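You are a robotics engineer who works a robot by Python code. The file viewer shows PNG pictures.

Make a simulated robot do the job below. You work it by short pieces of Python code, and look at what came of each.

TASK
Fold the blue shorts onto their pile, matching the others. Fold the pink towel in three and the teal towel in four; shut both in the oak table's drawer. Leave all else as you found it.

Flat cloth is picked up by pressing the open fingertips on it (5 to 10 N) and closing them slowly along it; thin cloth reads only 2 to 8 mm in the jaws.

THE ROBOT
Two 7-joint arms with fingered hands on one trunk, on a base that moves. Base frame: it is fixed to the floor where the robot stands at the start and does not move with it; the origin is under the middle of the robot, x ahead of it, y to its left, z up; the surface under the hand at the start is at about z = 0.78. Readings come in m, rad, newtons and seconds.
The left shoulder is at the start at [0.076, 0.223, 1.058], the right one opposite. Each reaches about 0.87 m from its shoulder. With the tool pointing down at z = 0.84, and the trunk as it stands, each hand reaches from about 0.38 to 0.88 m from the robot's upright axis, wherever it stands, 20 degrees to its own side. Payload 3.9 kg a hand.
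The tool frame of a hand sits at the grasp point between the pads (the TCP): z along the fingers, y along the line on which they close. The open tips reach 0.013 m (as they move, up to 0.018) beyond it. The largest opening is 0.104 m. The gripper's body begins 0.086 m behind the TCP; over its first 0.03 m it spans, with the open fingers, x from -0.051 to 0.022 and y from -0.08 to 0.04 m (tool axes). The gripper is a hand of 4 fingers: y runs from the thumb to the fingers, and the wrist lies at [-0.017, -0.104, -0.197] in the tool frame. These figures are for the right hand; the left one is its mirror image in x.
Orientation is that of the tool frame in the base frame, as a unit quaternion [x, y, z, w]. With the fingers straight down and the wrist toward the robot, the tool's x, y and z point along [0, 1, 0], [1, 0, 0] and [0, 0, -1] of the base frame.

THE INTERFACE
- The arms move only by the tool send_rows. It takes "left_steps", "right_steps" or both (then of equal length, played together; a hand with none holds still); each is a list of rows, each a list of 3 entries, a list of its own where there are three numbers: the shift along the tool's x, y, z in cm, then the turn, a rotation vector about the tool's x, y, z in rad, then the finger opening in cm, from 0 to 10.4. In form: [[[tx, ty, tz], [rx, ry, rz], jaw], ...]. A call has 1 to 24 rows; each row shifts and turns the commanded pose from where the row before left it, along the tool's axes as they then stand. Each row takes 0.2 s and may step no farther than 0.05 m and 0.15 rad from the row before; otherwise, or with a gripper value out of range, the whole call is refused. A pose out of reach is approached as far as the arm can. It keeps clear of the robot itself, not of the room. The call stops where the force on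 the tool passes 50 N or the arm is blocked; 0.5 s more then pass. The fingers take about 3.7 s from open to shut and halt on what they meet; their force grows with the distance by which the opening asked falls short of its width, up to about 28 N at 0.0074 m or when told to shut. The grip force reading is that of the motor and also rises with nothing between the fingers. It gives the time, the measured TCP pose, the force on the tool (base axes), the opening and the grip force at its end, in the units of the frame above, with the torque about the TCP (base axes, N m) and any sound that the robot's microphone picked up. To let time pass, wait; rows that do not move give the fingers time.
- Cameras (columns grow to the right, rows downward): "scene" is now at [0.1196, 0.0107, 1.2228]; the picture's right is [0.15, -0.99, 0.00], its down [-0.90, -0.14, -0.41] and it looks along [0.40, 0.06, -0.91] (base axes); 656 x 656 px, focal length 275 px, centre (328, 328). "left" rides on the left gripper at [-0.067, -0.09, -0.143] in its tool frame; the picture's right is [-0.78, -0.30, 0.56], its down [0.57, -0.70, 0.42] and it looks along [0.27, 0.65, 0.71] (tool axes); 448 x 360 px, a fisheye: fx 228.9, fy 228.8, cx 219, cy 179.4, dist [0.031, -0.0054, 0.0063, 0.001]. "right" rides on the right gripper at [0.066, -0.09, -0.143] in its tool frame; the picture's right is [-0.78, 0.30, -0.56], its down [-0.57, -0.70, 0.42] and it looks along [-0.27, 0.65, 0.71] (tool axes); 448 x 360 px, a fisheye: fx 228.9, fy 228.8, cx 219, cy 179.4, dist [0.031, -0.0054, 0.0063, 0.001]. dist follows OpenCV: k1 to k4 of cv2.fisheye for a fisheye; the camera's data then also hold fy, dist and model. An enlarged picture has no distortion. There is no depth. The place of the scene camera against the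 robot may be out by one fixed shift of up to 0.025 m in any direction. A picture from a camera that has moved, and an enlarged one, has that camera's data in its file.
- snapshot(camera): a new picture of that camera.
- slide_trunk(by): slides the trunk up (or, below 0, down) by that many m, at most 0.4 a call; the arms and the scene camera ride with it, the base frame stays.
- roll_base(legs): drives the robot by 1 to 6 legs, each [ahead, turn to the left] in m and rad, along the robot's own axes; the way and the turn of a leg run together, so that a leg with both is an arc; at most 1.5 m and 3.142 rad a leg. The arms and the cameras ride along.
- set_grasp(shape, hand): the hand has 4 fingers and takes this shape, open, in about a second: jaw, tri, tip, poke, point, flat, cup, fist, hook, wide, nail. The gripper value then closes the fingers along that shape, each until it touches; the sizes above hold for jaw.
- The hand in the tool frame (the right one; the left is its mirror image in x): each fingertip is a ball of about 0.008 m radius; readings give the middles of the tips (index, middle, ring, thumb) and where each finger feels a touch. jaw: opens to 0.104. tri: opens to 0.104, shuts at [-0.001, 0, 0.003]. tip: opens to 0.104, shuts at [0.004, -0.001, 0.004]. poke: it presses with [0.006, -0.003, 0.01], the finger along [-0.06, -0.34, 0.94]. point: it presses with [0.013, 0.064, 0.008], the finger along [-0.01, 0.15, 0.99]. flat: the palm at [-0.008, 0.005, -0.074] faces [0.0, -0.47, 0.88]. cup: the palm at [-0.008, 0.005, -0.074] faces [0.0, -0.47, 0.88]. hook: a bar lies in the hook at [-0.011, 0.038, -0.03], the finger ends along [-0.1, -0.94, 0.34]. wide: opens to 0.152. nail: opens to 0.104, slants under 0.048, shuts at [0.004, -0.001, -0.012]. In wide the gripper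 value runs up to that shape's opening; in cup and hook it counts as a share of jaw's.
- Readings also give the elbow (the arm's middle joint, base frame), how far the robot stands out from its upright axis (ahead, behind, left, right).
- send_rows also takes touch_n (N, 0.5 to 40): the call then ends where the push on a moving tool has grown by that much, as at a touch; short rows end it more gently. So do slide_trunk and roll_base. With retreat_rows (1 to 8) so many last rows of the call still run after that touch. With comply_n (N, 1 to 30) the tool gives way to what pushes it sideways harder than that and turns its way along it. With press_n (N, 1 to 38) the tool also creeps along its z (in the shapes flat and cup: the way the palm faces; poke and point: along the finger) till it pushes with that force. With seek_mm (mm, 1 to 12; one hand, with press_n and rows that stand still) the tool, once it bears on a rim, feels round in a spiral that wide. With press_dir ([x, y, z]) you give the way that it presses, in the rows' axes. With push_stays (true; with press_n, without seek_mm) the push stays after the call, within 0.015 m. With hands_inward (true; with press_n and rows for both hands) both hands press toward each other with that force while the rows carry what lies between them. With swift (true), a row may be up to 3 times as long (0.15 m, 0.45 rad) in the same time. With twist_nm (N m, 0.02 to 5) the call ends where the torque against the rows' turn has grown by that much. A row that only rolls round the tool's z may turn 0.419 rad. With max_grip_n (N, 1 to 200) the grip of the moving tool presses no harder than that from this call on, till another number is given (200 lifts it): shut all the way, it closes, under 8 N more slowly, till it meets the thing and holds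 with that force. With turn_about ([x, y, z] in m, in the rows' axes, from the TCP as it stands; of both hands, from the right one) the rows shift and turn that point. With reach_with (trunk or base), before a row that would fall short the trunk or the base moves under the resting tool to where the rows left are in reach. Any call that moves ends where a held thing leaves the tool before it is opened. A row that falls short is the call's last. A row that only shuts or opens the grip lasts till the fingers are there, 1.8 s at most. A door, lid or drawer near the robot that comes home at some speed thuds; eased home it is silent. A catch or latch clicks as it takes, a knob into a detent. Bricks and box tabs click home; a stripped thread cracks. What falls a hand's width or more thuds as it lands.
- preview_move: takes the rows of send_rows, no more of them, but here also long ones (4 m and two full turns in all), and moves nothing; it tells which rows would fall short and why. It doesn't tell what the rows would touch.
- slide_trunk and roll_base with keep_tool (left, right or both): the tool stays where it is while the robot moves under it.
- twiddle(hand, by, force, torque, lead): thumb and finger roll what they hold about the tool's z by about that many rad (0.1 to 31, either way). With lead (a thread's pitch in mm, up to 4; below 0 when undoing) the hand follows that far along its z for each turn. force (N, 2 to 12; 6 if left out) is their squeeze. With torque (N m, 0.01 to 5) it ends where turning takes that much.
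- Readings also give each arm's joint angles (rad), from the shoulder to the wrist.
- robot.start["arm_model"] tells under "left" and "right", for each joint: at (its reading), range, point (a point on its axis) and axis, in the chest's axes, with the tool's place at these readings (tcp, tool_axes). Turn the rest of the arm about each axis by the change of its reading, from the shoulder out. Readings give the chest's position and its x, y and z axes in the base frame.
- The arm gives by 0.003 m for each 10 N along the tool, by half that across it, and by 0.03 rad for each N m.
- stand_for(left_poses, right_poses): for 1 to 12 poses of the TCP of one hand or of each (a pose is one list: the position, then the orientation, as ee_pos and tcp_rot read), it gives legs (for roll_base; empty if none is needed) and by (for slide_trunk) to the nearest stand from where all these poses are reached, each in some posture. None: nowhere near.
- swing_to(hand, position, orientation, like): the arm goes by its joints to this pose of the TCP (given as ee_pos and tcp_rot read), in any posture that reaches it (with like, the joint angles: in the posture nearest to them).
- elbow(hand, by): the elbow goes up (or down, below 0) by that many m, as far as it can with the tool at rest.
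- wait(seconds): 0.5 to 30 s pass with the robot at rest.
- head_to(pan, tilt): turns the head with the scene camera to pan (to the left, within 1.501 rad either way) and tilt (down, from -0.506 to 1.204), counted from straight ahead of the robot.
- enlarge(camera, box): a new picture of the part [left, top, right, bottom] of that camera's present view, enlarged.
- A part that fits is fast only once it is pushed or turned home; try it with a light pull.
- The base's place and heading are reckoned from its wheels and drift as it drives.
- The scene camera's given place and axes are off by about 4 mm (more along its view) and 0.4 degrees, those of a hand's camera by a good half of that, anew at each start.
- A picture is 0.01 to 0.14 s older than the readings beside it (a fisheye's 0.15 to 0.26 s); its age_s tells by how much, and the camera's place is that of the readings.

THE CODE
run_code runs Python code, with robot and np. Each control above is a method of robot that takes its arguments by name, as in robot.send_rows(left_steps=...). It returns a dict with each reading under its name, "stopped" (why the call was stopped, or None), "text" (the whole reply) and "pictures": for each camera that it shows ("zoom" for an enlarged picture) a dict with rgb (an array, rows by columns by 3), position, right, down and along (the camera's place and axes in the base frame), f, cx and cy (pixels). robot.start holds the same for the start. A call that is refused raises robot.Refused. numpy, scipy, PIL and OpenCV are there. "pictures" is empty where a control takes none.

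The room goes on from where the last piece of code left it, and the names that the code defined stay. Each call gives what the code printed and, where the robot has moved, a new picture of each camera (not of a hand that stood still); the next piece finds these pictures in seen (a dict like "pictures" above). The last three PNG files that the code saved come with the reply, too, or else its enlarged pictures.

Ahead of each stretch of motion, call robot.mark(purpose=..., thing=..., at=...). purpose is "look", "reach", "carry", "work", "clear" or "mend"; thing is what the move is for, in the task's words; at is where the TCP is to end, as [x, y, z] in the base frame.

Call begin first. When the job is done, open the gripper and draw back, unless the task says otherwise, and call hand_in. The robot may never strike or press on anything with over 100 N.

Request:
begin()

```text
The code runs in /workdir/runs/start0.
clock: 0.0
left_ee_pos: [0.5402, 0.2749, 0.8704]
left_tcp_rot: [0.708, 0.706, 0.002, 0.004]
left_contact_force: [0.0, 0.0, 0.0]
left_wrist_torque: [0.0, 0.0, 0.0]
left_grip_width: 0.1036
left_gripper_force: 0.0
left_shape: jaw
left_fingertips: [[-0.0117, 0.0585, 0.0031], [0.0108, 0.06, 0.0046], [0.0349, 0.0602, 0.0], [-0.0004, -0.0602, 0.0014]]
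left_joint angles: [0.276, 0.764, -0.113, 2.238, 0.604, -1.648, 0.583]
left_elbow: [0.1749, 0.415, 0.864]
right_ee_pos: [0.5776, -0.1899, 0.9108]
right_tcp_rot: [0.706, 0.708, 0.003, 0.003]
right_contact_force: [0.0, 0.0, 0.0]
right_wrist_torque: [0.0, 0.0, 0.0]
right_grip_width: 0.1037
right_gripper_force: 0.0
right_shape: jaw
right_fingertips: [[0.0124, 0.0587, 0.0029], [-0.0114, 0.0596, 0.004], [-0.0343, 0.059, 0.0002], [0.0004, -0.0597, 0.0012]]
right_joint angles: [0.958, 1.258, -0.67, 1.866, -2.03, 1.337, -2.368]
right_elbow: [0.2489, -0.4619, 1.051]
trunk travel left (down, up): [-0.51, 0.43]
robot x, y, heading: [-0.0015, -0.0017, 0.005]
stands out: [0.65, 0.24, 0.49, 0.54]
chest position: [0.0002, -0.0, 1.0574]
chest axes: [[1.0, 0.0, -0.0002], [0.0, 1.0, 0.0], [0.0002, 0.0, 1.0]]
head pan, tilt: [0.154, 1.15]
at 0 s; pictures: scene, right, left
```

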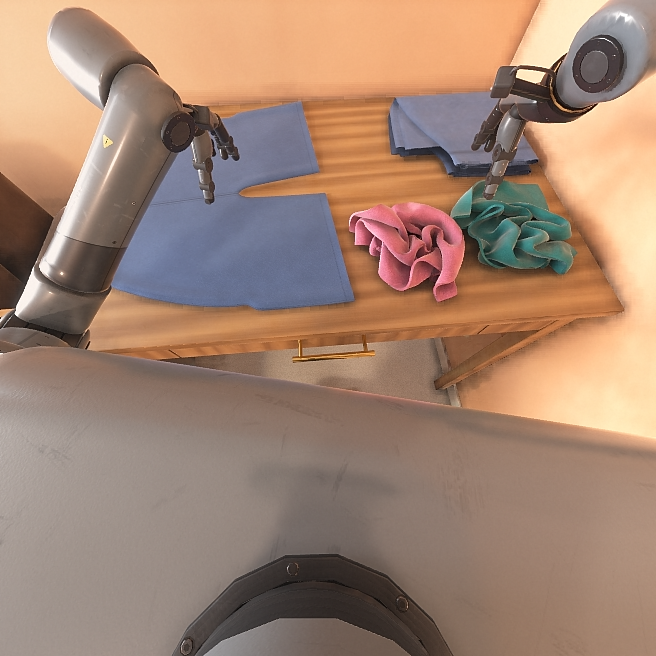

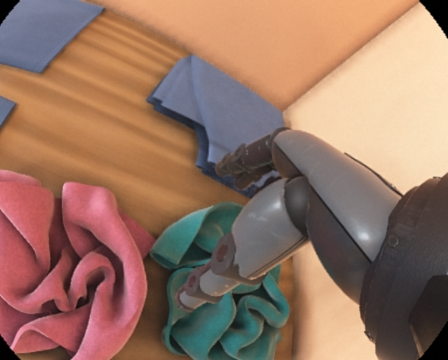

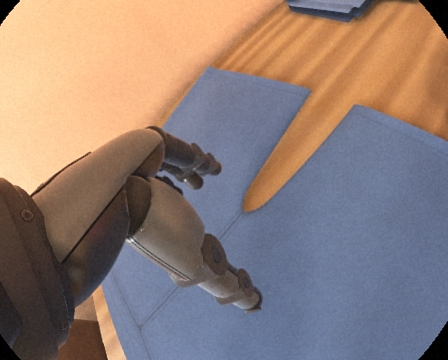

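```python
import numpy as np, cv2, json
from PIL import Image
from scipy.spatial.transform import Rotation as R
print(robot.start.keys())
for k,v in robot.start['pictures'].items():
    print(k,{a:(b if a!='rgb' else b.shape) for a,b in v.items()})
print(robot.start['arm_model'])
z1=robot.enlarge(camera='scene',box=[370,70,590,290])
z2=robot.enlarge(camera='scene',box=[70,70,390,390])
print(z1['text'])
print({a:(b if a!='rgb' else b.shape) for a,b in z1['pictures']['zoom'].items()})
```

```text
dict_keys(['stopped', 'text', 'clock', 'left_ee_pos', 'left_tcp_rot', 'left_contact_force', 'left_wrist_torque', 'left_grip_width', 'left_gripper_force', 'left_shape', 'left_fingertips', 'left_joint angles', 'left_elbow', 'right_ee_pos', 'right_tcp_rot', 'right_contact_force', 'right_wrist_torque', 'right_grip_width', 'right_gripper_force', 'right_shape', 'right_fingertips', 'right_joint angles', 'right_elbow', 'trunk travel left (down, up)', 'robot x, y, heading', 'stands out', 'chest position', 'chest axes', 'head pan, tilt', 'pictures', 'arm_model'])
scene {'position': array([0.1196, 0.0107, 1.2228]), 'right': array([ 0.1528, -0.9883,  0.    ]), 'down': array([-0.9024, -0.1395, -0.4076]), 'along': array([ 0.4028,  0.0623, -0.9132]), 'f': 275.4, 'cx': 328.0, 'cy': 328.0, 'age_s': 0.05, 'rgb': (656, 656, 3)}
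right {'position': array([ 0.4858, -0.1238,  1.0536]), 'right': array([ 0.2926, -0.7746,  0.5608]), 'down': array([-0.6973, -0.5741, -0.4292]), 'along': array([ 0.6543, -0.2654, -0.7081]), 'f': 228.9, 'cx': 219.0, 'cy': 179.4, 'fy': 228.8, 'dist': array([ 0.031 , -0.0054,  0.0063,  0.001 ]), 'model': 'fisheye', 'age_s': 0.196, 'rgb': (360, 448, 3)}
left {'position': array([0.4482, 0.208 , 1.0118]), 'right': array([-0.2943, -0.7761, -0.5577]), 'down': array([-0.6956,  0.5741, -0.4319]), 'along': array([ 0.6554,  0.2608, -0.7088]), 'f': 228.9, 'cx': 219.0, 'cy': 179.4, 'fy': 228.8, 'dist': array([ 0.031 , -0.0054,  0.0063,  0.001 ]), 'model': 'fisheye', 'age_s': 0.185, 'rgb': (360, 448, 3)}
{'left': {'at': [0.27559, 0.76498, -0.11414, 2.23769, 0.60336, -1.64794, 0.58259], 'range': [[-1.15192, 2.96706], [-0.40143, 2.56563], [-2.56563, 2.56563], [0.03491, 2.51327], [-2.86234, 2.86234], [-2.00713, 2.00713], [-3.00197, 3.00197]], 'point': [[0.0698, 0.1535, 0.0001], [0.0754, 0.2228, 0.0008], [0.0965, 0.282, -0.059], [0.1747, 0.4154, -0.193], [0.265, 0.3683, -0.1438], [0.4337, 0.2922, 0.0086], [0.4672, 0.2921, -0.035]], 'axis': [[0.0, -0.9553, -0.2955], [0.9622, -0.0804, 0.2602], [-0.2434, -0.6826, 0.6891], [0.0117, -0.7125, -0.7016], [-0.6116, 0.55, -0.5687], [-0.4392, -0.8339, -0.3341], [-0.609, 0.0029, 0.7932]], 'slides': [False, False, False, False, False, False, False], 'tcp': [0.5399, 0.2748, -0.187], 'tool_axes': [[0.0035, 1.0, -0.001], [1.0, -0.0035, 0.009], [0.009, -0.0011, -1.0]]}, 'right': {'at': [0.95819, 1.25873, -0.67073, 1.86593, -2.02895, 1.33657, -2.36789], 'range': [[-1.15192, 2.96706], [-0.40143, 2.56563], [-2.56563, 2.56563], [0.03491, 2.51327], [-2.86234, 2.86234], [-2.00713, 2.00713], [-3.00197, 3.00197]], 'point': [[0.0698, -0.1535, 0.0001], [0.0866, -0.2205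, 0.0084], [0.1274, -0.2968, 0.002], [0.2484, -0.4616, -0.0061], [0.3448, -0.4086, 0.0198], [0.4711, -0.2068, 0.049], [0.5046, -0.2068, 0.0054]], 'axis': [[0.0, -0.9553, 0.2955], [-0.5749, -0.2418, -0.7817], [0.4701, -0.8795, -0.0737], [-0.1673, -0.1708, 0.971], [0.6925, 0.6807, 0.239], [-0.5554, 0.7144, -0.4256], [0.6086, 0.0004, -0.7935]], 'slides': [False, False, False, False, False, False, False], 'tcp': [0.5772, -0.19, -0.1466], 'tool_axes': [[-0.0013, 1.0, -0.0004], [1.0, 0.0013, 0.0086], [0.0086, -0.0004, -1.0]]}}
2.98 times; it has an f, cx and cy of its own
{'position': array([0.1196, 0.0107, 1.2228]), 'right': array([ 0.1528, -0.9883,  0.    ]), 'down': array([-0.9024, -0.1395, -0.4076]), 'along': array([ 0.4028,  0.0623, -0.9132]), 'f': 821.3, 'cx': -125.2, 'cy': 769.3, 'age_s': 0.05, 'rgb': (656, 656, 3)}
at 0 s; pictures: 002_zoom.png, 003_zoom.png
```

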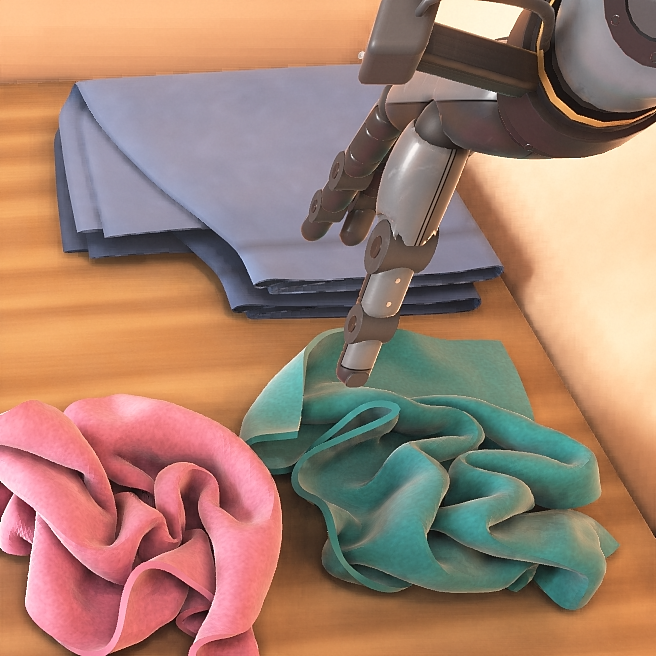

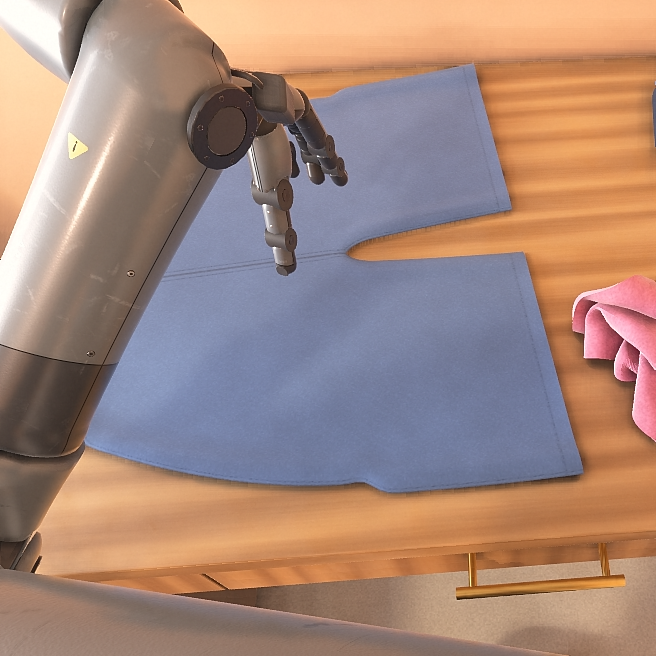

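```python
def ray(p,u,v):
    if p.get('model')=='fisheye':
        K=np.array([[p['f'],0,p['cx']],[0,p['fy'],p['cy']],[0,0,1.]])
        xy=cv2.fisheye.undistortPoints(np.array([[[u,v]]],float),K,np.array(p['dist'],float))[0,0]
    else:
        xy=[(u-p['cx'])/p['f'],(v-p['cy'])/p['f']]
    d=xy[0]*np.array(p['right'])+xy[1]*np.array(p['down'])+np.array(p['along'])
    return np.array(p['position']),d/np.linalg.norm(d)
def onz(p,u,v,z=0.78):
    o,d=ray(p,u,v); return o+d*(z-o[2])/d[2]
def proj(p,P):
    P=np.asarray(P,float); q=P-np.array(p['position'])
    x=q@np.array(p['right']);y=q@np.array(p['down']);z=q@np.array(p['along'])
    if p.get('model')=='fisheye':
        r=np.hypot(x,y);th=np.arctan2(r,z);k=p['dist']
        td=th*(1+k[0]*th**2+k[1]*th**4+k[2]*th**6+k[3]*th**8)
        s=td/np.maximum(r,1e-9)
        u=p['cx']+p['f']*x*s;v=p['cy']+p['fy']*y*s
        bad=th>1.4
    else:
        u=p['cx']+p['f']*x/z;v=p['cy']+p['f']*y/z; bad=z<=0.01
    return np.where(bad,-1e4,u),np.where(bad,-1e4,v)
def tri(obs):
    A=np.zeros((3,3));b=np.zeros(3);rs=[]
    for p,u,v in obs:
        o,d=ray(p,u,v);M=np.eye(3)-np.outer(d,d);A+=M;b+=M@o;rs.append((o,M))
    X=np.linalg.solve(A,b)
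    return X,[float(np.linalg.norm(M@(X-o))) for o,M in rs]
def top(p,name,xr=(0.2,1.0),yr=(-0.6,0.7),z=0.78,res=0.0012,grid=0.05,pts=()):
    W=int((yr[1]-yr[0])/res);H=int((xr[1]-xr[0])/res)
    yy,xx=np.meshgrid(yr[1]-np.arange(W)*res,xr[1]-np.arange(H)*res)
    P=np.stack([xx,yy,np.full_like(xx,z)],-1)
    u,v=proj(p,P)
    im=cv2.remap(np.ascontiguousarray(p['rgb']),u.astype(np.float32),v.astype(np.float32),cv2.INTER_CUBIC)
    if grid:
        ov=im.copy()
        for x in np.arange(np.ceil(xr[0]/grid)*grid,xr[1],grid):
            r=int(round((xr[1]-x)/res));cv2.line(ov,(0,r),(W,r),(255,255,255),1)
        for y in np.arange(np.ceil(yr[0]/grid)*grid,yr[1],grid):
            c=int(round((yr[1]-y)/res));cv2.line(ov,(c,0),(c,H),(255,255,255),1)
        im=cv2.addWeighted(ov,0.3,im,0.7,0)
        for x in np.arange(np.ceil(xr[0]/grid)*grid,xr[1],grid):
            r=int(round((xr[1]-x)/res));cv2.putText(im,'%.2f'%x,(0,r+4),0,0.4,(255,255,0),1)
        for y in np.arange(np.ceil(yr[0]/grid)*grid,yr[1],grid):
            c=int(round((yr[1]-y)/res));cv2.putText(im,'%.2f'%y,(c-16,11),0,0.35,(255,255,0),1)
    for q in pts:
        cv2.circle(im,(int((yr[1]-q[1])/res),int((xr[1]-q[0])/res)),4,(255,0,0),1)
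    if name: Image.fromarray(im).save(name)
    return im
S0=robot.start['pictures']
top(S0['scene'],'t0.png')
top(S0['left'],'t1.png')
top(S0['right'],'t2.png')
```

```text
at 0 s; pictures: t0.png, t1.png, t2.png
```

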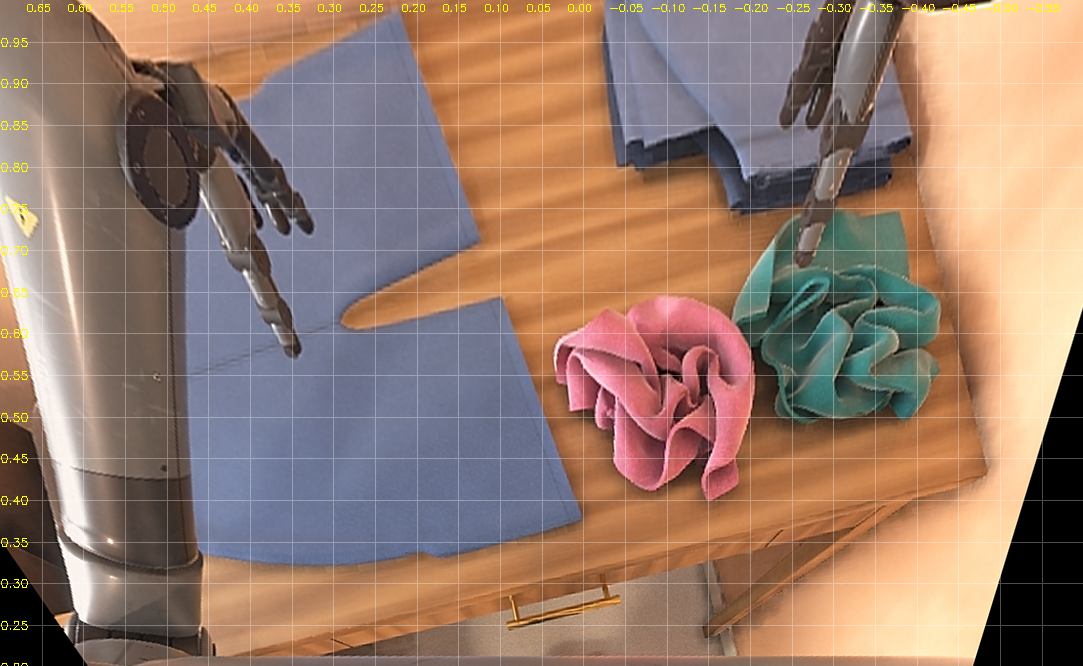

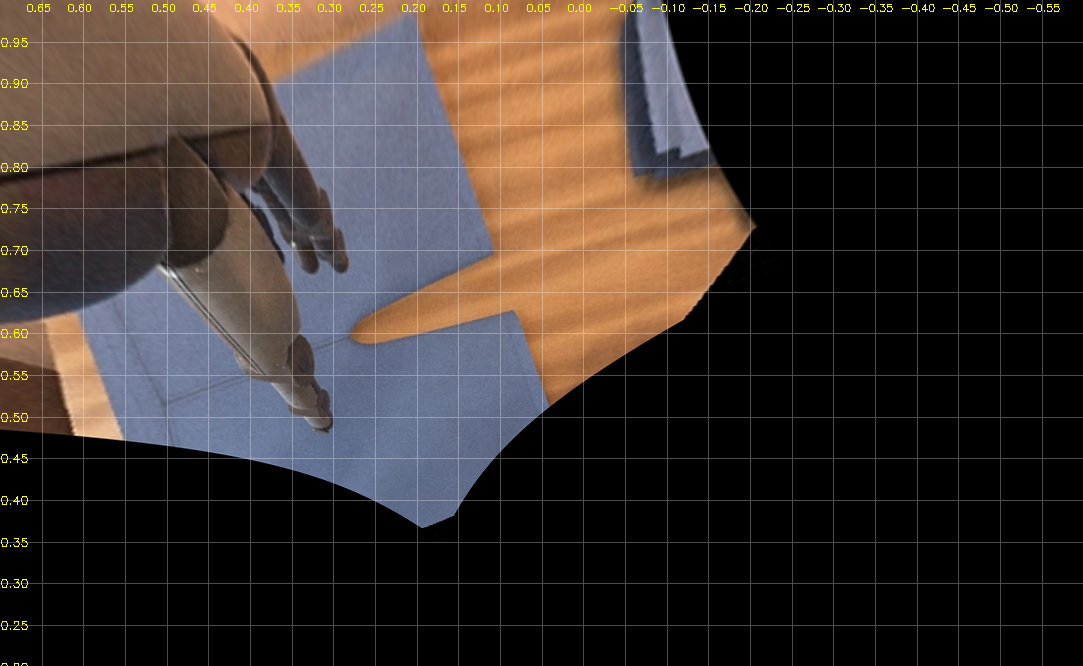

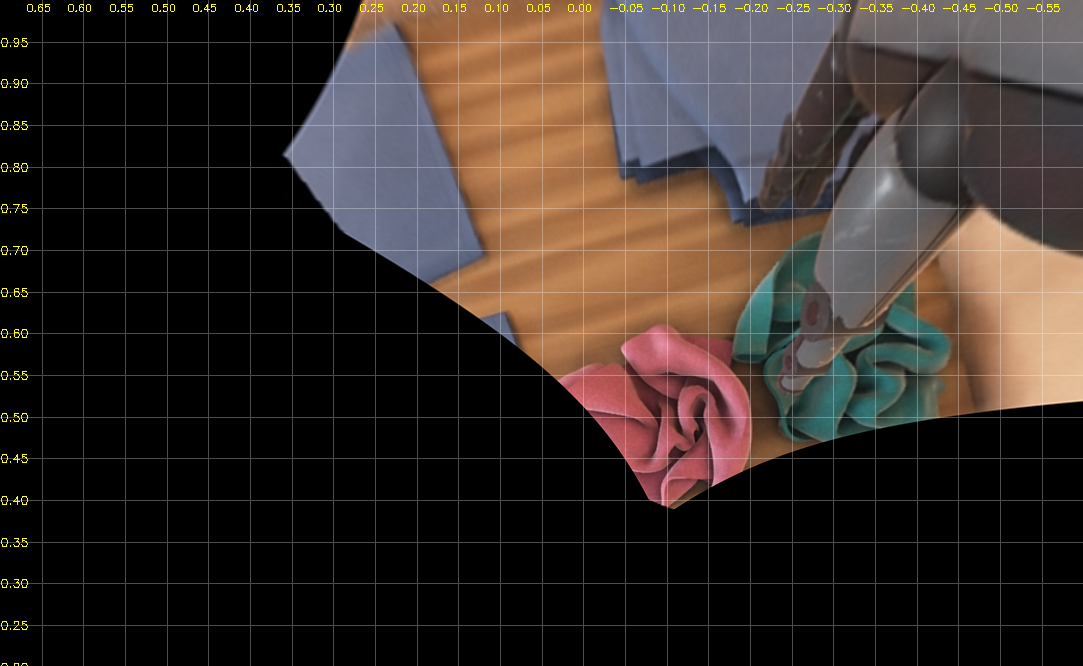

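```python
st=robot.start
def tips(r,h):
    return np.array(r[h+'_ee_pos'])+R.from_quat(r[h+'_tcp_rot']).apply(np.array(r[h+'_fingertips']))
Z1=z1['pictures']['zoom'];Z2=z2['pictures']['zoom']
for h,Z in (('right',Z1),('left',Z2)):
    print(h,tips(st,h).round(4), np.array(proj(Z,tips(st,h))).T.round(1))
top(S0['scene'],'t0.png',xr=(0.1,1.25),yr=(-0.7,0.9),res=0.0015)
for n in ('left','right'):
    Image.fromarray(cv2.resize(S0[n]['rgb'],None,fx=2.5,fy=2.5,interpolation=cv2.INTER_CUBIC)).save(n+'.png')
```

```text
right [[ 0.6363 -0.1773  0.9084]
 [ 0.6373 -0.2011  0.9073]
 [ 0.6367 -0.224   0.9111]
 [ 0.5179 -0.1897  0.9091]] [[324.6 239.5]
 [364.9 244.3]
 [408.8 242.4]
 [364.2 384.4]]
left [[0.5987 0.263  0.8678]
 [0.6003 0.2855 0.8663]
 [0.6005 0.3096 0.8708]
 [0.48   0.2747 0.8685]] [[342.2 186.8]
 [320.3 184.8]
 [294.1 177.5]
 [289.4 275.6]]
at 0 s; pictures: t0.png, left.png, right.png
```

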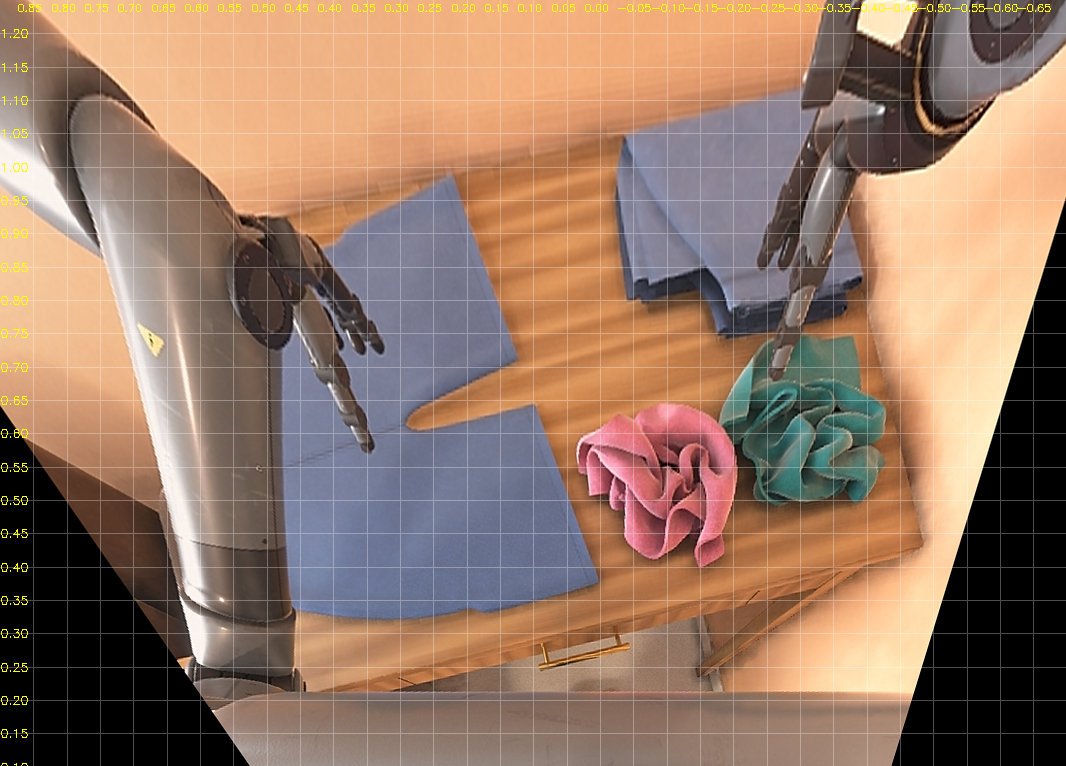

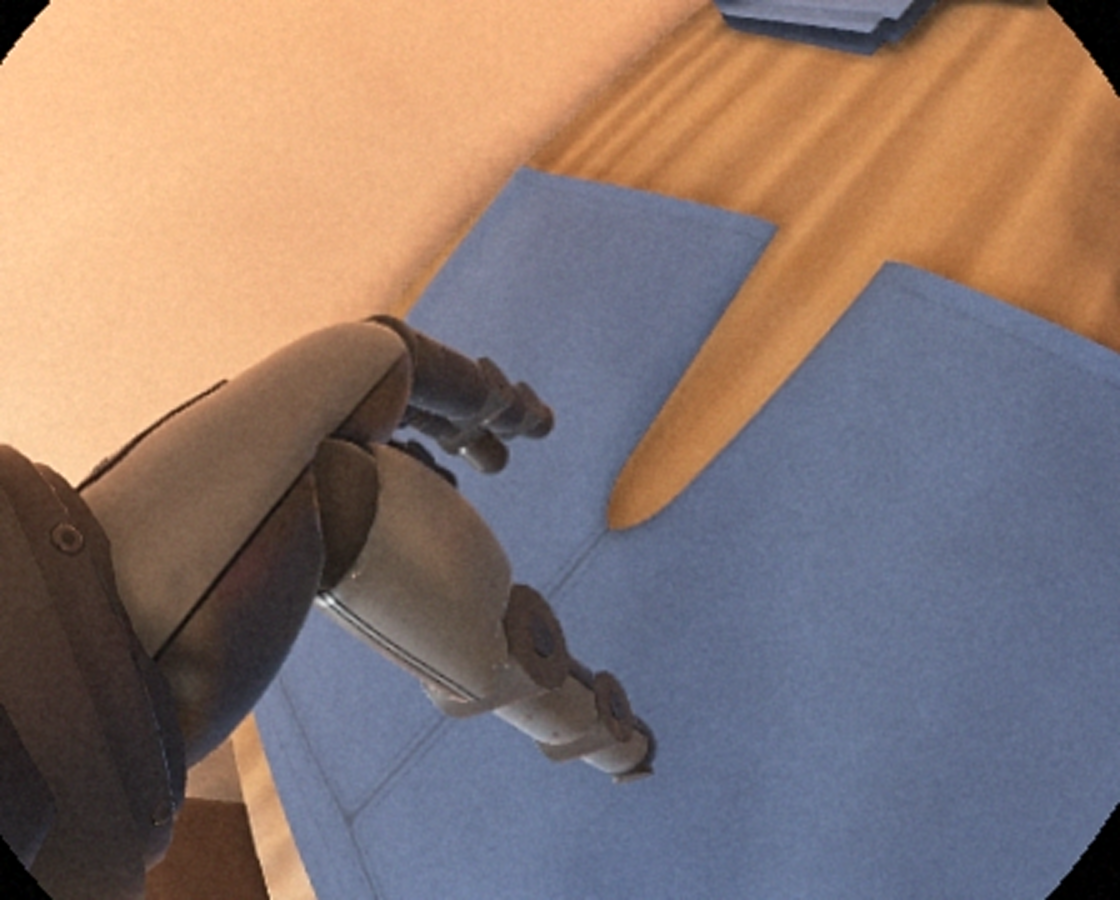

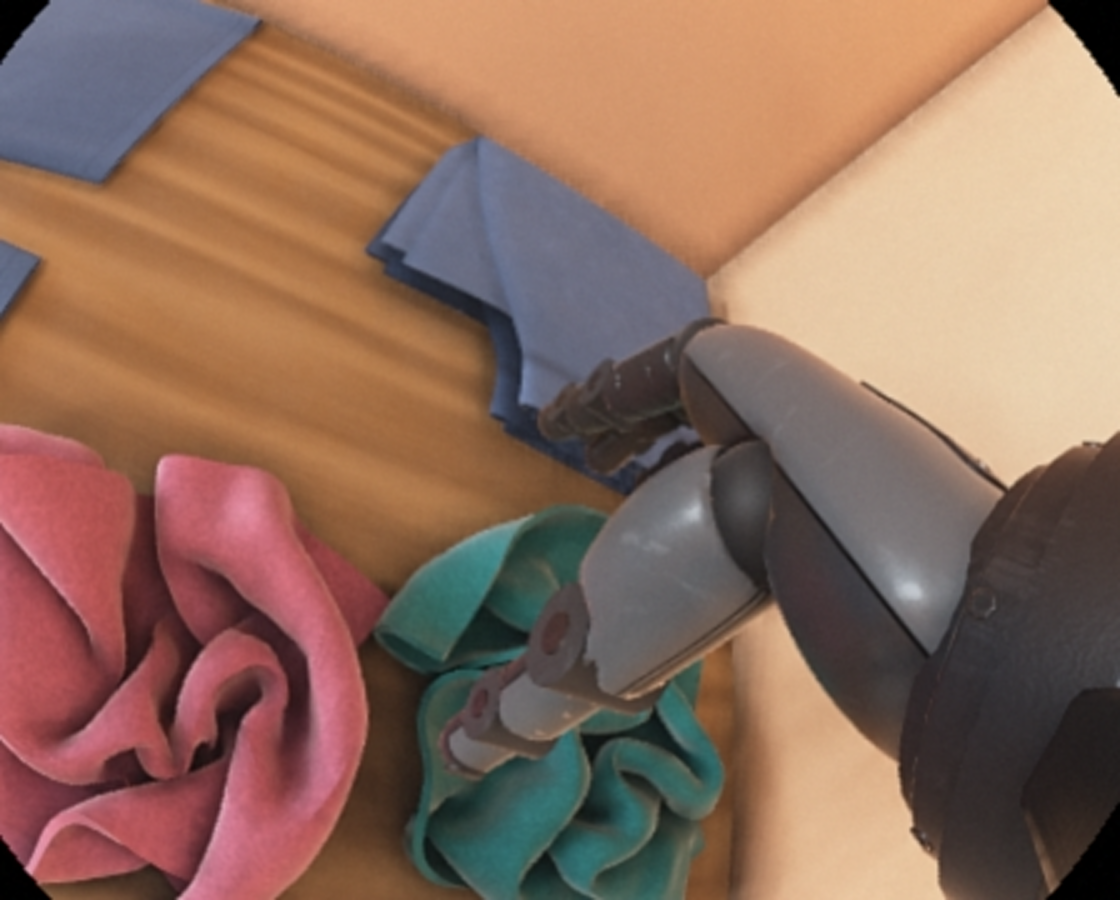

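```python
import time; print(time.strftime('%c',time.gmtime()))
robot.mark(purpose='look',thing='room left of the oak table',at=list(st['left_ee_pos']))
r=robot.head_to(pan=1.0,tilt=0.85)
print(r['text'])
S1=r['pictures']['scene']
print({a:b for a,b in S1.items() if a!='rgb'})
```

```text
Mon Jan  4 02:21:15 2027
clock: 1.6
left_ee_pos: [0.5402, 0.2749, 0.8704]
left_tcp_rot: [0.708, 0.706, 0.002, 0.004]
left_contact_force: [0.0, 0.0, -0.1]
left_wrist_torque: [0.0, -0.01, 0.01]
left_grip_width: 0.1036
left_gripper_force: 0.0
left_shape: jaw
left_fingertips: [[-0.0117, 0.0585, 0.0031], [0.0108, 0.06, 0.0046], [0.0349, 0.0602, 0.0], [-0.0004, -0.0602, 0.0014]]
left_joint angles: [0.276, 0.764, -0.113, 2.238, 0.604, -1.648, 0.583]
left_elbow: [0.1749, 0.415, 0.864]
right_ee_pos: [0.5776, -0.1899, 0.9108]
right_tcp_rot: [0.706, 0.708, 0.003, 0.003]
right_contact_force: [0.0, 0.0, 0.0]
right_wrist_torque: [0.0, 0.01, 0.0]
right_grip_width: 0.1037
right_gripper_force: 0.1
right_shape: jaw
right_fingertips: [[0.0124, 0.0587, 0.0029], [-0.0114, 0.0596, 0.004], [-0.0343, 0.059, 0.0002], [0.0004, -0.0597, 0.0012]]
right_joint angles: [0.958, 1.258, -0.67, 1.866, -2.03, 1.337, -2.368]
right_elbow: [0.2489, -0.4619, 1.051]
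trunk travel left (down, up): [-0.51, 0.43]
robot x, y, heading: [-0.0015, -0.0017, 0.005]
stands out: [0.65, 0.24, 0.49, 0.54]
chest position: [0.0002, -0.0, 1.0574]
chest axes: [[1.0, 0.0, -0.0002], [0.0, 1.0, 0.0], [0.0002, 0.0, 1.0]]
head pan, tilt: [1.002, 0.85]
Traceback (most recent call last):
  File "code4", line 6, in <module>
    S1=r['pictures']['scene']
       ~~~~~~~~~~~~~^^^^^^^^^
KeyError: 'scene'
at 2 s; pictures: scene
```

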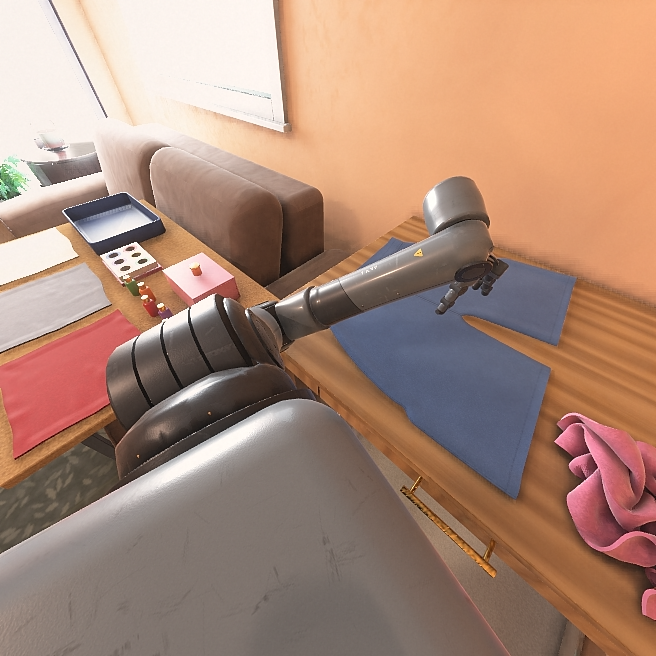

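```python
S1=seen['scene']
print({a:b for a,b in S1.items() if a!='rgb'})
top(S1,'t0.png',xr=(-0.6,1.1),yr=(-0.3,1.6),res=0.002,grid=0.1)
z3=robot.enlarge(camera='scene',box=[290,180,610,520]);Z3=z3['pictures']['zoom']
Image.fromarray(Z3['rgb']).save('z3.png')
```

```text
{'position': array([0.1017, 0.0805, 1.2479]), 'right': array([ 8.421e-01, -5.393e-01, -1.000e-04]), 'down': array([-0.4052, -0.6326, -0.6601]), 'along': array([ 0.3559,  0.5559, -0.7512]), 'f': 275.4, 'cx': 328.0, 'cy': 328.0, 'age_s': 0.038}
at 2 s; pictures: t0.png, z3.png
```

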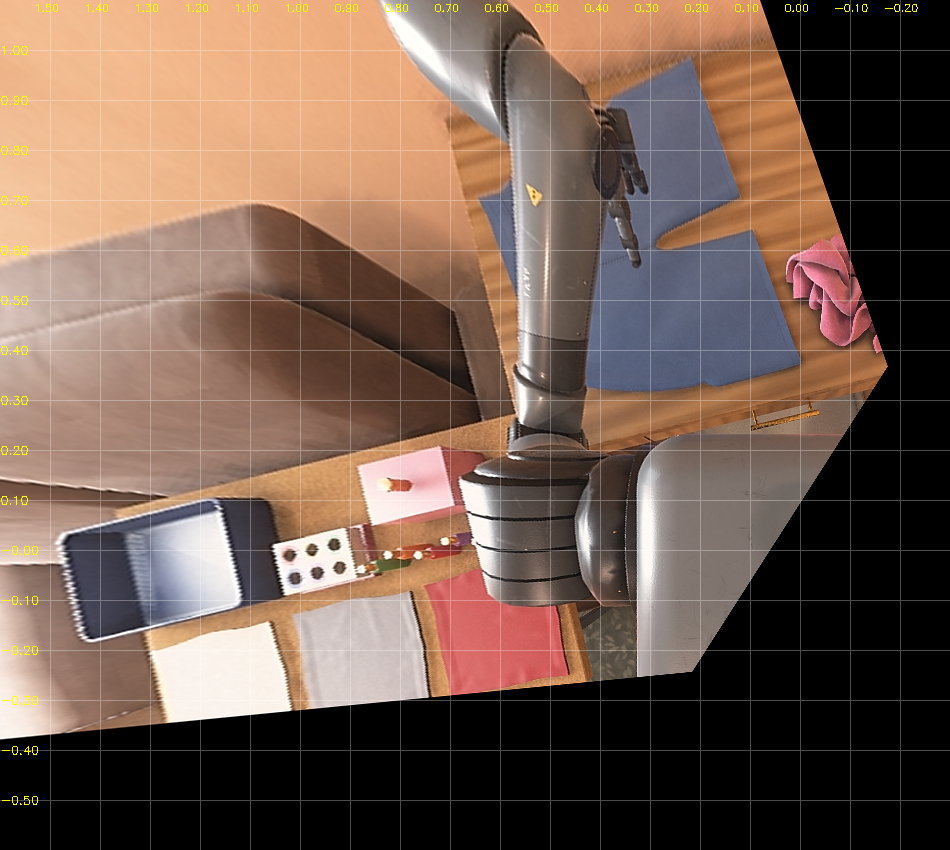

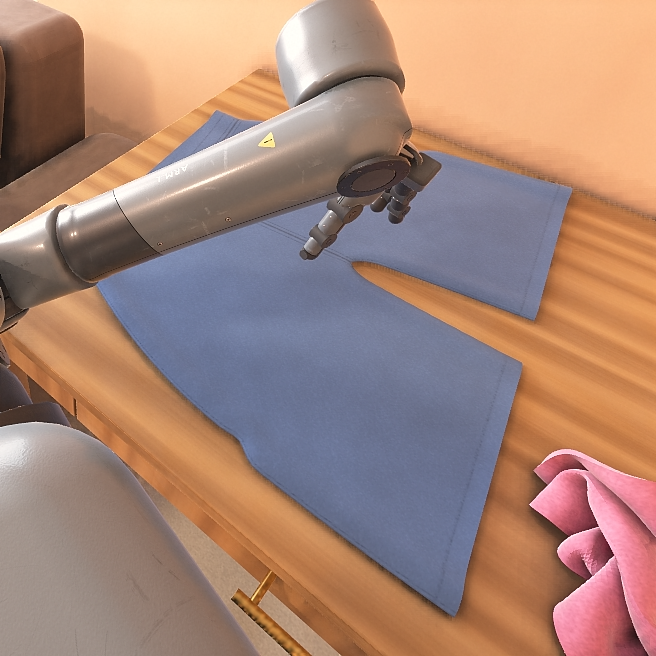

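```python
from scipy.optimize import least_squares
L=S0['left'];Rr=S0['right']
def s25(u,v): return ((u+0.5)/2.5-0.5,(v+0.5)/2.5-0.5)
obs={'A':[(Z2,511,209),(Z3,536,320),(L,*s25(777,228)),(Rr,*s25(103,182))],
'B':[(Z2,525,252),(Z3,522,362),(L,*s25(887,262)),(Rr,*s25(41,259))],
'C':[(Z2,472,64),(Z3,572,186),(L,*s25(524,167)),(Rr,*s25(262,20))],
'D':[(Z2,346,253),(Z3,352,262),(L,*s25(609,526))],
'E':[(Z2,583,473),(Z3,456,615)]}
for k in 'ABC': print(k,tri(obs[k][2:]))
tp=[(Z1,313,228,tips(st,'right')[0]),(Z1,354,233,tips(st,'right')[1]),(Z1,353,373,tips(st,'right')[3]),
    (Z2,339,177,tips(st,'left')[0]),(Z2,317,176,tips(st,'left')[1]),(Z2,285,266,tips(st,'left')[3])]
def shifted(p,s):
    if p.get('model')=='fisheye': return p
    q=dict(p);q['position']=np.array(p['position'])+s;return q
def res(x):
    s=x[:3];z=x[3];out=[]
    for i,k in enumerate(obs):
        P=np.array([x[4+2*i],x[5+2*i],z])
        for p,u,v in obs[k]:
            o,d=ray(shifted(p,s),u,v);e=(P-o)-d*((P-o)@d);out+=list(e)
    for p,u,v,P in tp:
        o,d=ray(shifted(p,s),u,v);e=(P-o)-d*((P-o)@d);out+=list(e)
    return np.array(out)
x0=[0,0,0,0.78]+sum([list(onz(*obs[k][0])[:2]) for k in obs],[])
so=least_squares(res,x0);print(so.x.round(4),np.abs(so.fun).max(),so.fun.std())
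```

```text
A (array([0.68955535, 0.11222723, 0.78668961]), [0.0006908579870799705, 0.0006908579870799797])
B (array([0.62228235, 0.08845311, 0.78690292]), [0.00022608589062795398, 0.0002260858906280534])
C (array([0.94114412, 0.20330934, 0.79742941]), [0.00021573362367161375, 0.0002157336236716522])
[-0.0082 -0.0065 -0.0018  0.7903  0.6866  0.112   0.6208  0.0884  0.9536
  0.2087  0.5899  0.2763  0.3611 -0.0057] 0.005513350023665332 0.001139962351984926
at 2 s; pictures: none, as the robot has not moved
```

```python
SH=np.array([-0.008,-0.0062,-0.001])
def fix(p,hd=0.0):
    if p.get('model')=='fisheye': return p
    return shifted(p,R.from_euler('z',hd).apply(SH))
s0=fix(S0['scene']);s1=fix(S1);zz1=fix(Z1);zz2=fix(Z2);zz3=fix(Z3)
pts={'FR':onz(s0,625,310),'Fm':onz(zz2,656,533),'Fl':onz(zz2,100,581),'BL':onz(zz3,258,69),'Bm':onz(zz2,640,56),'Rb':onz(zz1,460,195),'Lm':onz(zz3,90,183),'Fl2':onz(zz3,10,362)}
for k,v in pts.items(): print(k,v.round(3))
def ang(a,b): d=pts[a]-pts[b]; return np.degrees(np.arctan2(d[1],d[0]))
print(ang('Fl','FR')-90,ang('BL','Bm')-90,ang('Rb','FR'),ang('BL','Lm'))
```

```text
FR [ 0.424 -0.491  0.78 ]
Fm [ 0.319 -0.073  0.78 ]
Fl [0.206 0.376 0.78 ]
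BL [0.852 0.7   0.78 ]
Bm [ 1.03  -0.007  0.78 ]
Rb [ 0.915 -0.378  0.78 ]
Lm [0.416 0.584 0.78 ]
Fl2 [0.186 0.377 0.78 ]
14.08971959111524 14.11373666466244 12.916875425260153 14.873260806255024
at 2 s; pictures: none, as the robot has not moved
```

```python
TH=np.radians(14.1); RT=R.from_euler('z',TH); OFF=np.zeros(3)
def T2B(p): return RT.apply(np.asarray(p,float))+OFF
def B2T(p): return RT.inv().apply(np.asarray(p,float)-OFF)
def toT(p,hd=0.0):
    q=dict(fix(p,hd)); q['position']=B2T(q['position'])
    for k in ('right','down','along'): q[k]=RT.inv().apply(np.array(q[k]))
    return q
t0=toT(S0['scene']);tz1=toT(Z1);tz2=toT(Z2);tz3=toT(Z3);tL=toT(L);tR=toT(Rr);t1=toT(S1)
top(t0,'t0.png',xr=(0.15,1.1),yr=(-0.7,0.6),z=0.785)
top(t1,'t1.png',xr=(0.15,1.1),yr=(-0.7,0.6),z=0.785)
top(tz1,'t2.png',xr=(0.6,1.1),yr=(-0.65,-0.15),z=0.815,res=0.0006)
for k in obs: print(k,B2T([so.x[4+2*list(obs).index(k)],so.x[5+2*list(obs).index(k)],.787]).round(3), onz(toT(obs[k][0][0]),*obs[k][0][1:],0.786).round(3))
print('far waist',onz(tz3,216,111,0.786).round(3),'waist mid',onz(tL,*s25(352,818),0.786).round(3))
print('pile',tri([(tz1,76,83),(tR,*s25(480,137))]),tri([(tz1,255,288),(tR,*s25(521,403))]),tri([(tz1,64,251),(tR,*s25(368,250))]),tri([(tz1,79,232),(tR,*s25(384,238))]),tri([(tz1,232,310),(tR,*s25(492,414))]))
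```

```text
A [ 0.693 -0.059  0.787] [ 0.699 -0.057  0.786]
B [ 0.624 -0.066  0.787] [ 0.63  -0.067  0.786]
C [ 0.976 -0.03   0.787] [ 0.987 -0.028  0.786]
D [0.639 0.124 0.787] [0.646 0.126 0.786]
E [ 0.349 -0.094  0.787] [ 0.352 -0.093  0.786]
far waist [0.816 0.44  0.786] waist mid [0.619 0.352 0.786]
pile (array([ 0.91874139, -0.27234031,  0.81602297]), [0.00023658704480178814, 0.00023658704480160095]) (array([ 0.6669424 , -0.36314469,  0.80251313]), [0.0007958197024039093, 0.0007958197024036202]) (array([ 0.74839033, -0.23642987,  0.78451439]), [0.00015051398150390724, 0.00015051398150398883]) (array([ 0.7416663 , -0.2424977 ,  0.80485456]), [0.0011103751414069368, 0.0011103751414067889]) (array([ 0.66007711, -0.34971816,  0.78976076]), [0.0004040577830199288, 0.00040405778301993013])
at 2 s; pictures: t0.png, t1.png, t2.png
```

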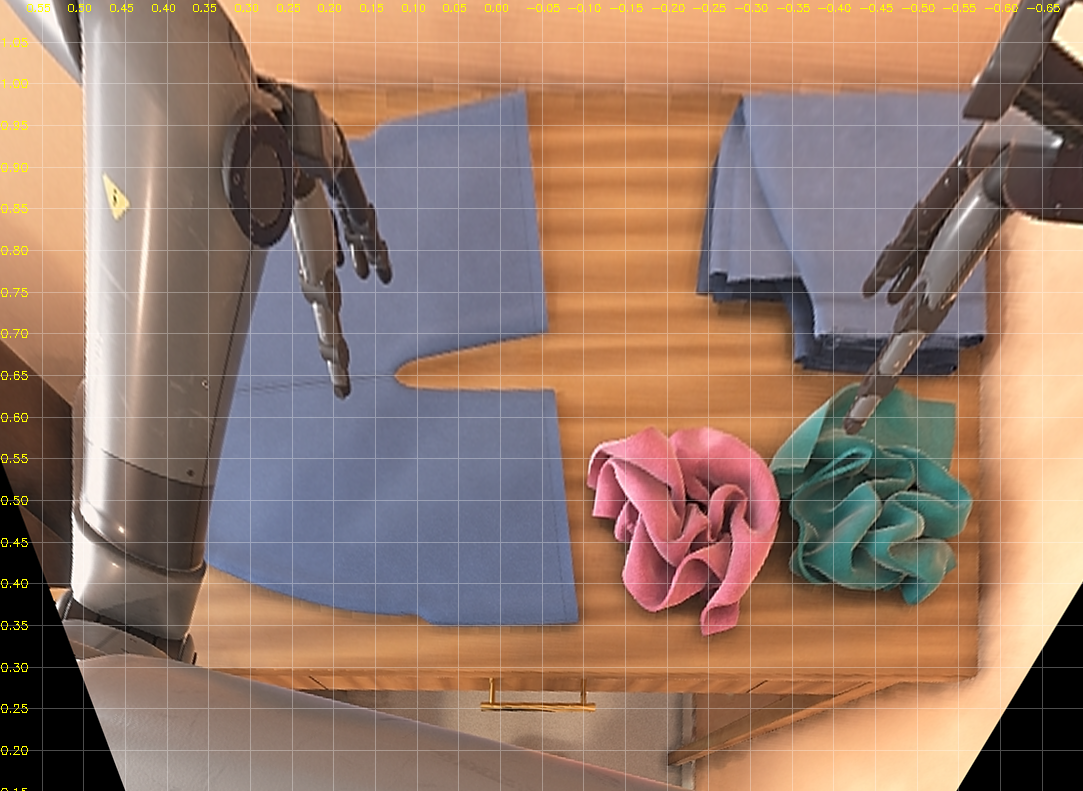

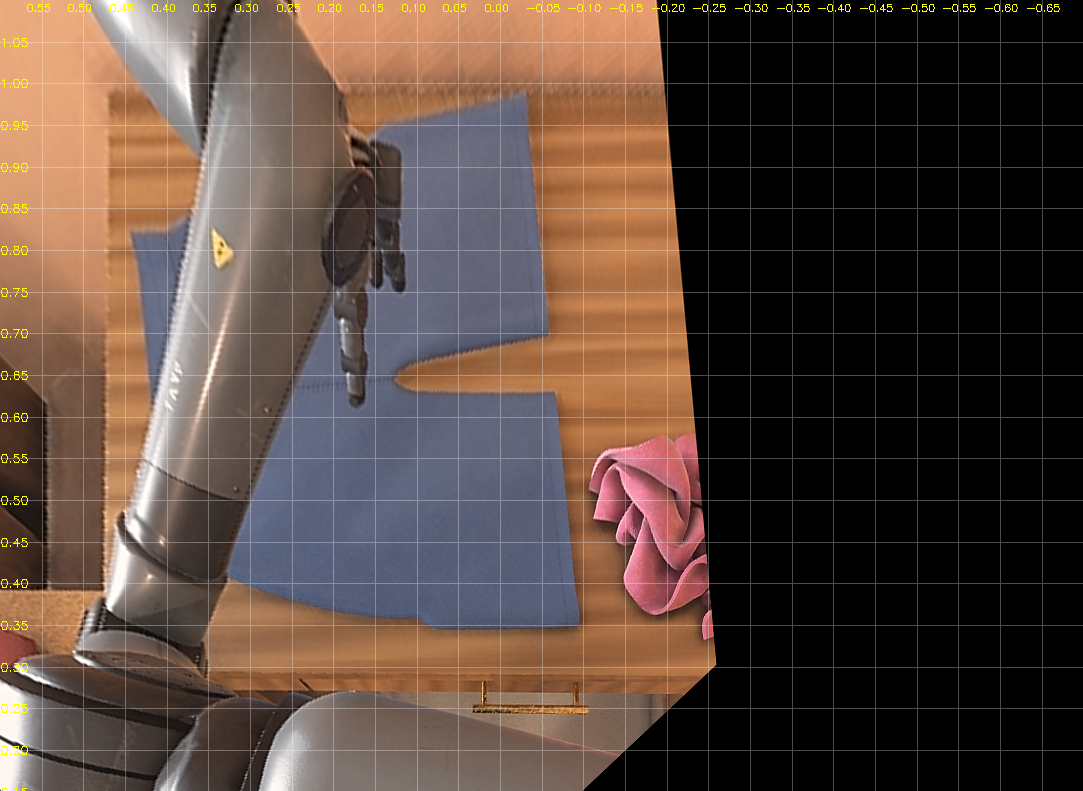

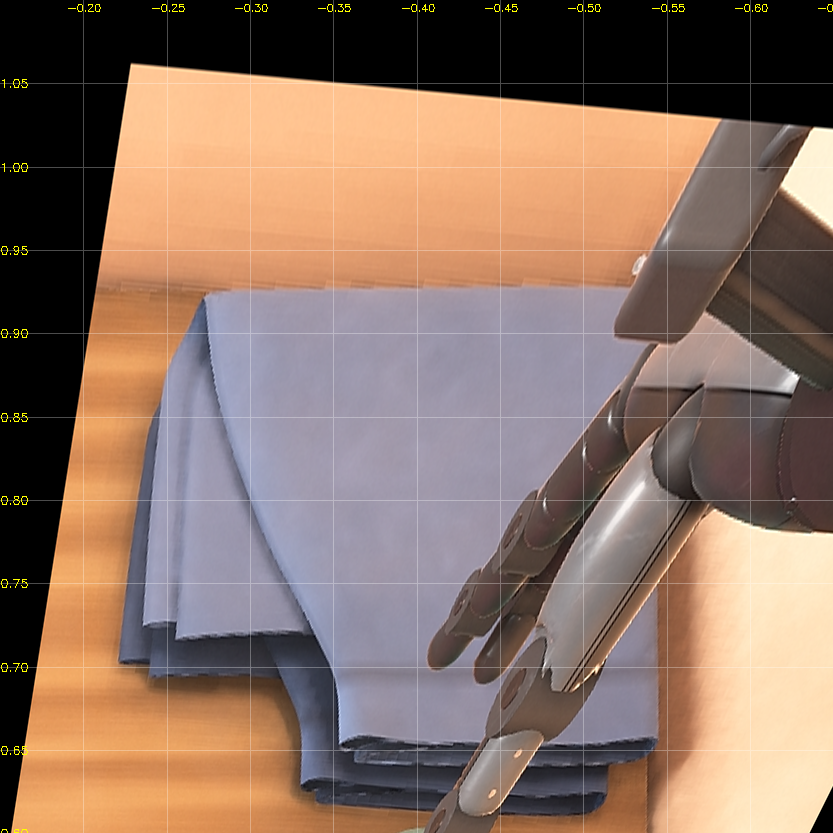

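```python
a=robot.enlarge(camera='scene',box=[450,410,560,520])
b=robot.enlarge(camera='scene',box=[500,255,610,365])
c=robot.enlarge(camera='right',box=[135,40,295,200])
```

```text
at 2 s; pictures: 007_zoom.png, 008_zoom.png, 009_zoom.png
```

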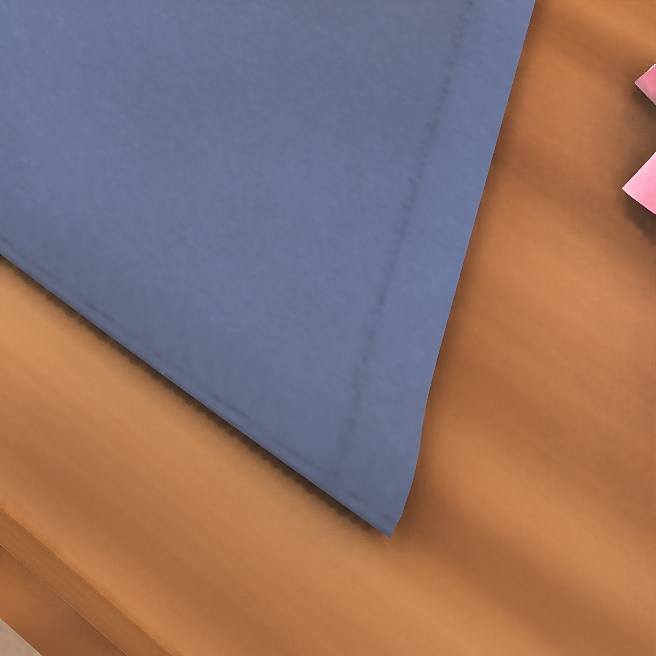

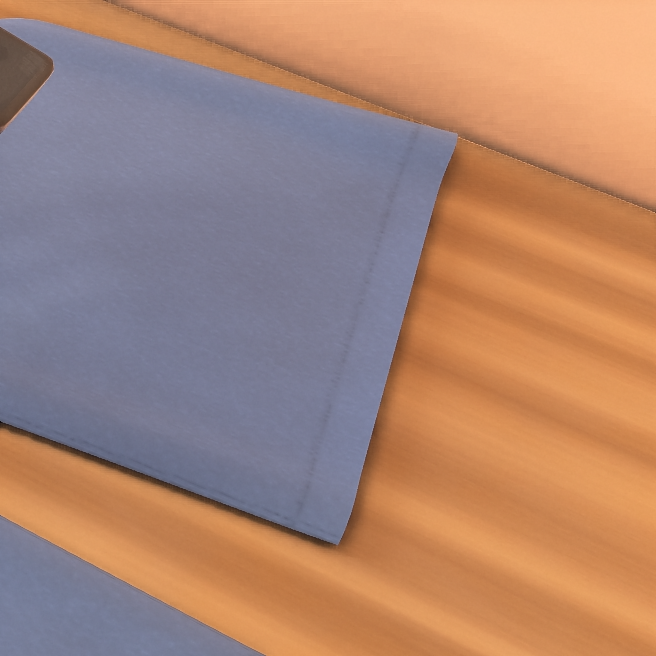

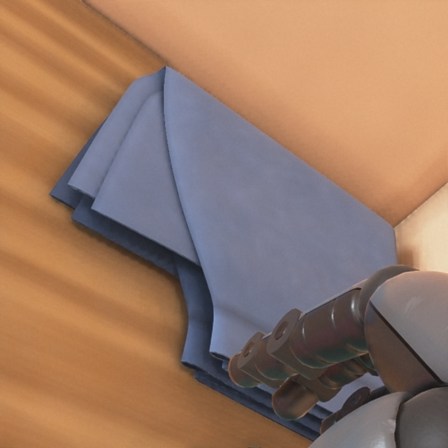

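```python
AM=robot.start['arm_model']
def fk(h,q):
    m=AM[h];Rm=np.eye(3);t=np.zeros(3);P=[]
    for i in range(7):
        p=np.array(m['point'][i]);a=np.array(m['axis'][i]);a=a/np.linalg.norm(a)
        P.append(Rm@p+t)
        Ri=R.from_rotvec(a*(q[i]-m['at'][i])).as_matrix()
        t=Rm@(p-Ri@p)+t;Rm=Rm@Ri
    return Rm@np.array(m['tcp'])+t, Rm@np.array(m['tool_axes']).T, np.array(P)
for h in ('left','right'):
    p,M,P=fk(h,AM[h]['at']);print(h,p,np.linalg.norm(np.diff(P,axis=0),axis=1).round(3))
    q=np.array(AM[h]['at']);q[3]=0.035;p,M,P=fk(h,q);print(np.linalg.norm(P[5]-P[1]),np.linalg.norm(P[6]-P[1]),np.linalg.norm(P[6]-p))
R0=R.from_matrix(np.array([[0,1,0],[1,0,0],[0,0,-1.]]).T)
def ori(yaw=0,tilt=0,roll=0):
    # table frame; yaw about z (deg), tilt: fingers forward, roll: about the closing axis
    return R.from_euler('z',yaw,degrees=True)*R.from_euler('y',-tilt,degrees=True)*R.from_euler('x',roll,degrees=True)*R0
def poseB(p,o): return list(T2B(p))+list((RT*o).as_quat())
print(robot.stand_for(right_poses=[poseB([0.93,0.01,0.793],ori(0))],left_poses=[poseB([0.785,0.39,0.793],ori(0))]))
print(robot.preview_move(left_steps=[[[0,40,5],[0,0,0],10]]))
print(robot.preview_move(right_steps=[[[15,-50,15],[0,0,0],10]]))
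```

```text
left [ 0.5399  0.2748 -0.187 ] [0.07  0.087 0.205 0.113 0.24  0.055]
0.6344930406975448 0.6333630391991859 0.1693770350431251
right [ 0.5772 -0.19   -0.1466] [0.07  0.087 0.205 0.113 0.24  0.055]
0.6330793362320152 0.6483839187159527 0.16928378540191025
{'stopped': None, 'text': 'legs: [[0.0, 0.588], [0.2704, 0.0], [0.0, -0.326]]\nby: 0.0', 'legs': [[0.0, 0.588], [0.2704, 0.0], [0.0, -0.326]], 'by': 0.0, 'pictures': {}}
{'stopped': None, 'text': 'left hand would fall short: row 1 (row 1: the arm is stretched; short by 0.108 m and 0.0 rad; no clear posture reaches the last pose from here; it does with the base 0.2 m ahead and 0.0 to the left; with reach_with the robot looks for a place from which the rows are in reach)\nleft fingertips at the last pose, as now bent (base frame): [[0.999, 0.261, 0.822], [1.001, 0.284, 0.821], [1.001, 0.308, 0.824], [0.88, 0.274, 0.822]]', 'left hand would fall short': 'row 1 (row 1: the arm is stretched; short by 0.108 m and 0.0 rad; no clear posture reaches the last pose from here; it does with the base 0.2 m ahead and 0.0 to the left; with reach_with the robot looks for a place from which the rows are in reach)', 'left fingertips at the last pose, as now bent (base frame)': [[0.999, 0.261, 0.822], [1.001, 0.284, 0.821], [1.001, 0.308, 0.824], [0.88, 0.274, 0.822]], 'pictures': {}}
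{'stopped': None, 'text': 'right hand would fall short: row 1 (row 1: joint 4 at its end (1 is at the shoulder); short by 0.343 m and 0.0 rad; no clear posture reaches the last pose from here; it does with the base -0.1 m ahead and 0.0 to the left and the trunk moved by 0.15; with reach_with the robot looks for a place from which the rows are in reach)\nright fingertips at the last pose, as now bent (base frame): [[0.137, -0.029, 0.754], [0.138, -0.052, 0.753], [0.137, -0.076, 0.757], [0.018, -0.041, 0.755]]', 'right hand would fall short': 'row 1 (row 1: joint 4 at its end (1 is at the shoulder); short by 0.343 m and 0.0 rad; no clear posture reaches the last pose from here; it does with the base -0.1 m ahead and 0.0 to the left and the trunk moved by 0.15; with reach_with the robot looks for a place from which the rows are in reach)', 'right fingertips at the last pose, as now bent (base frame)': [[0.137, -0.029, 0.754], [0.138, -0.052, 0.753], [0.137, -0.076, 0.757], [0.018, -0.041, 0.755]], 'pictures': {}}
at 2 s; pictures: scene
```

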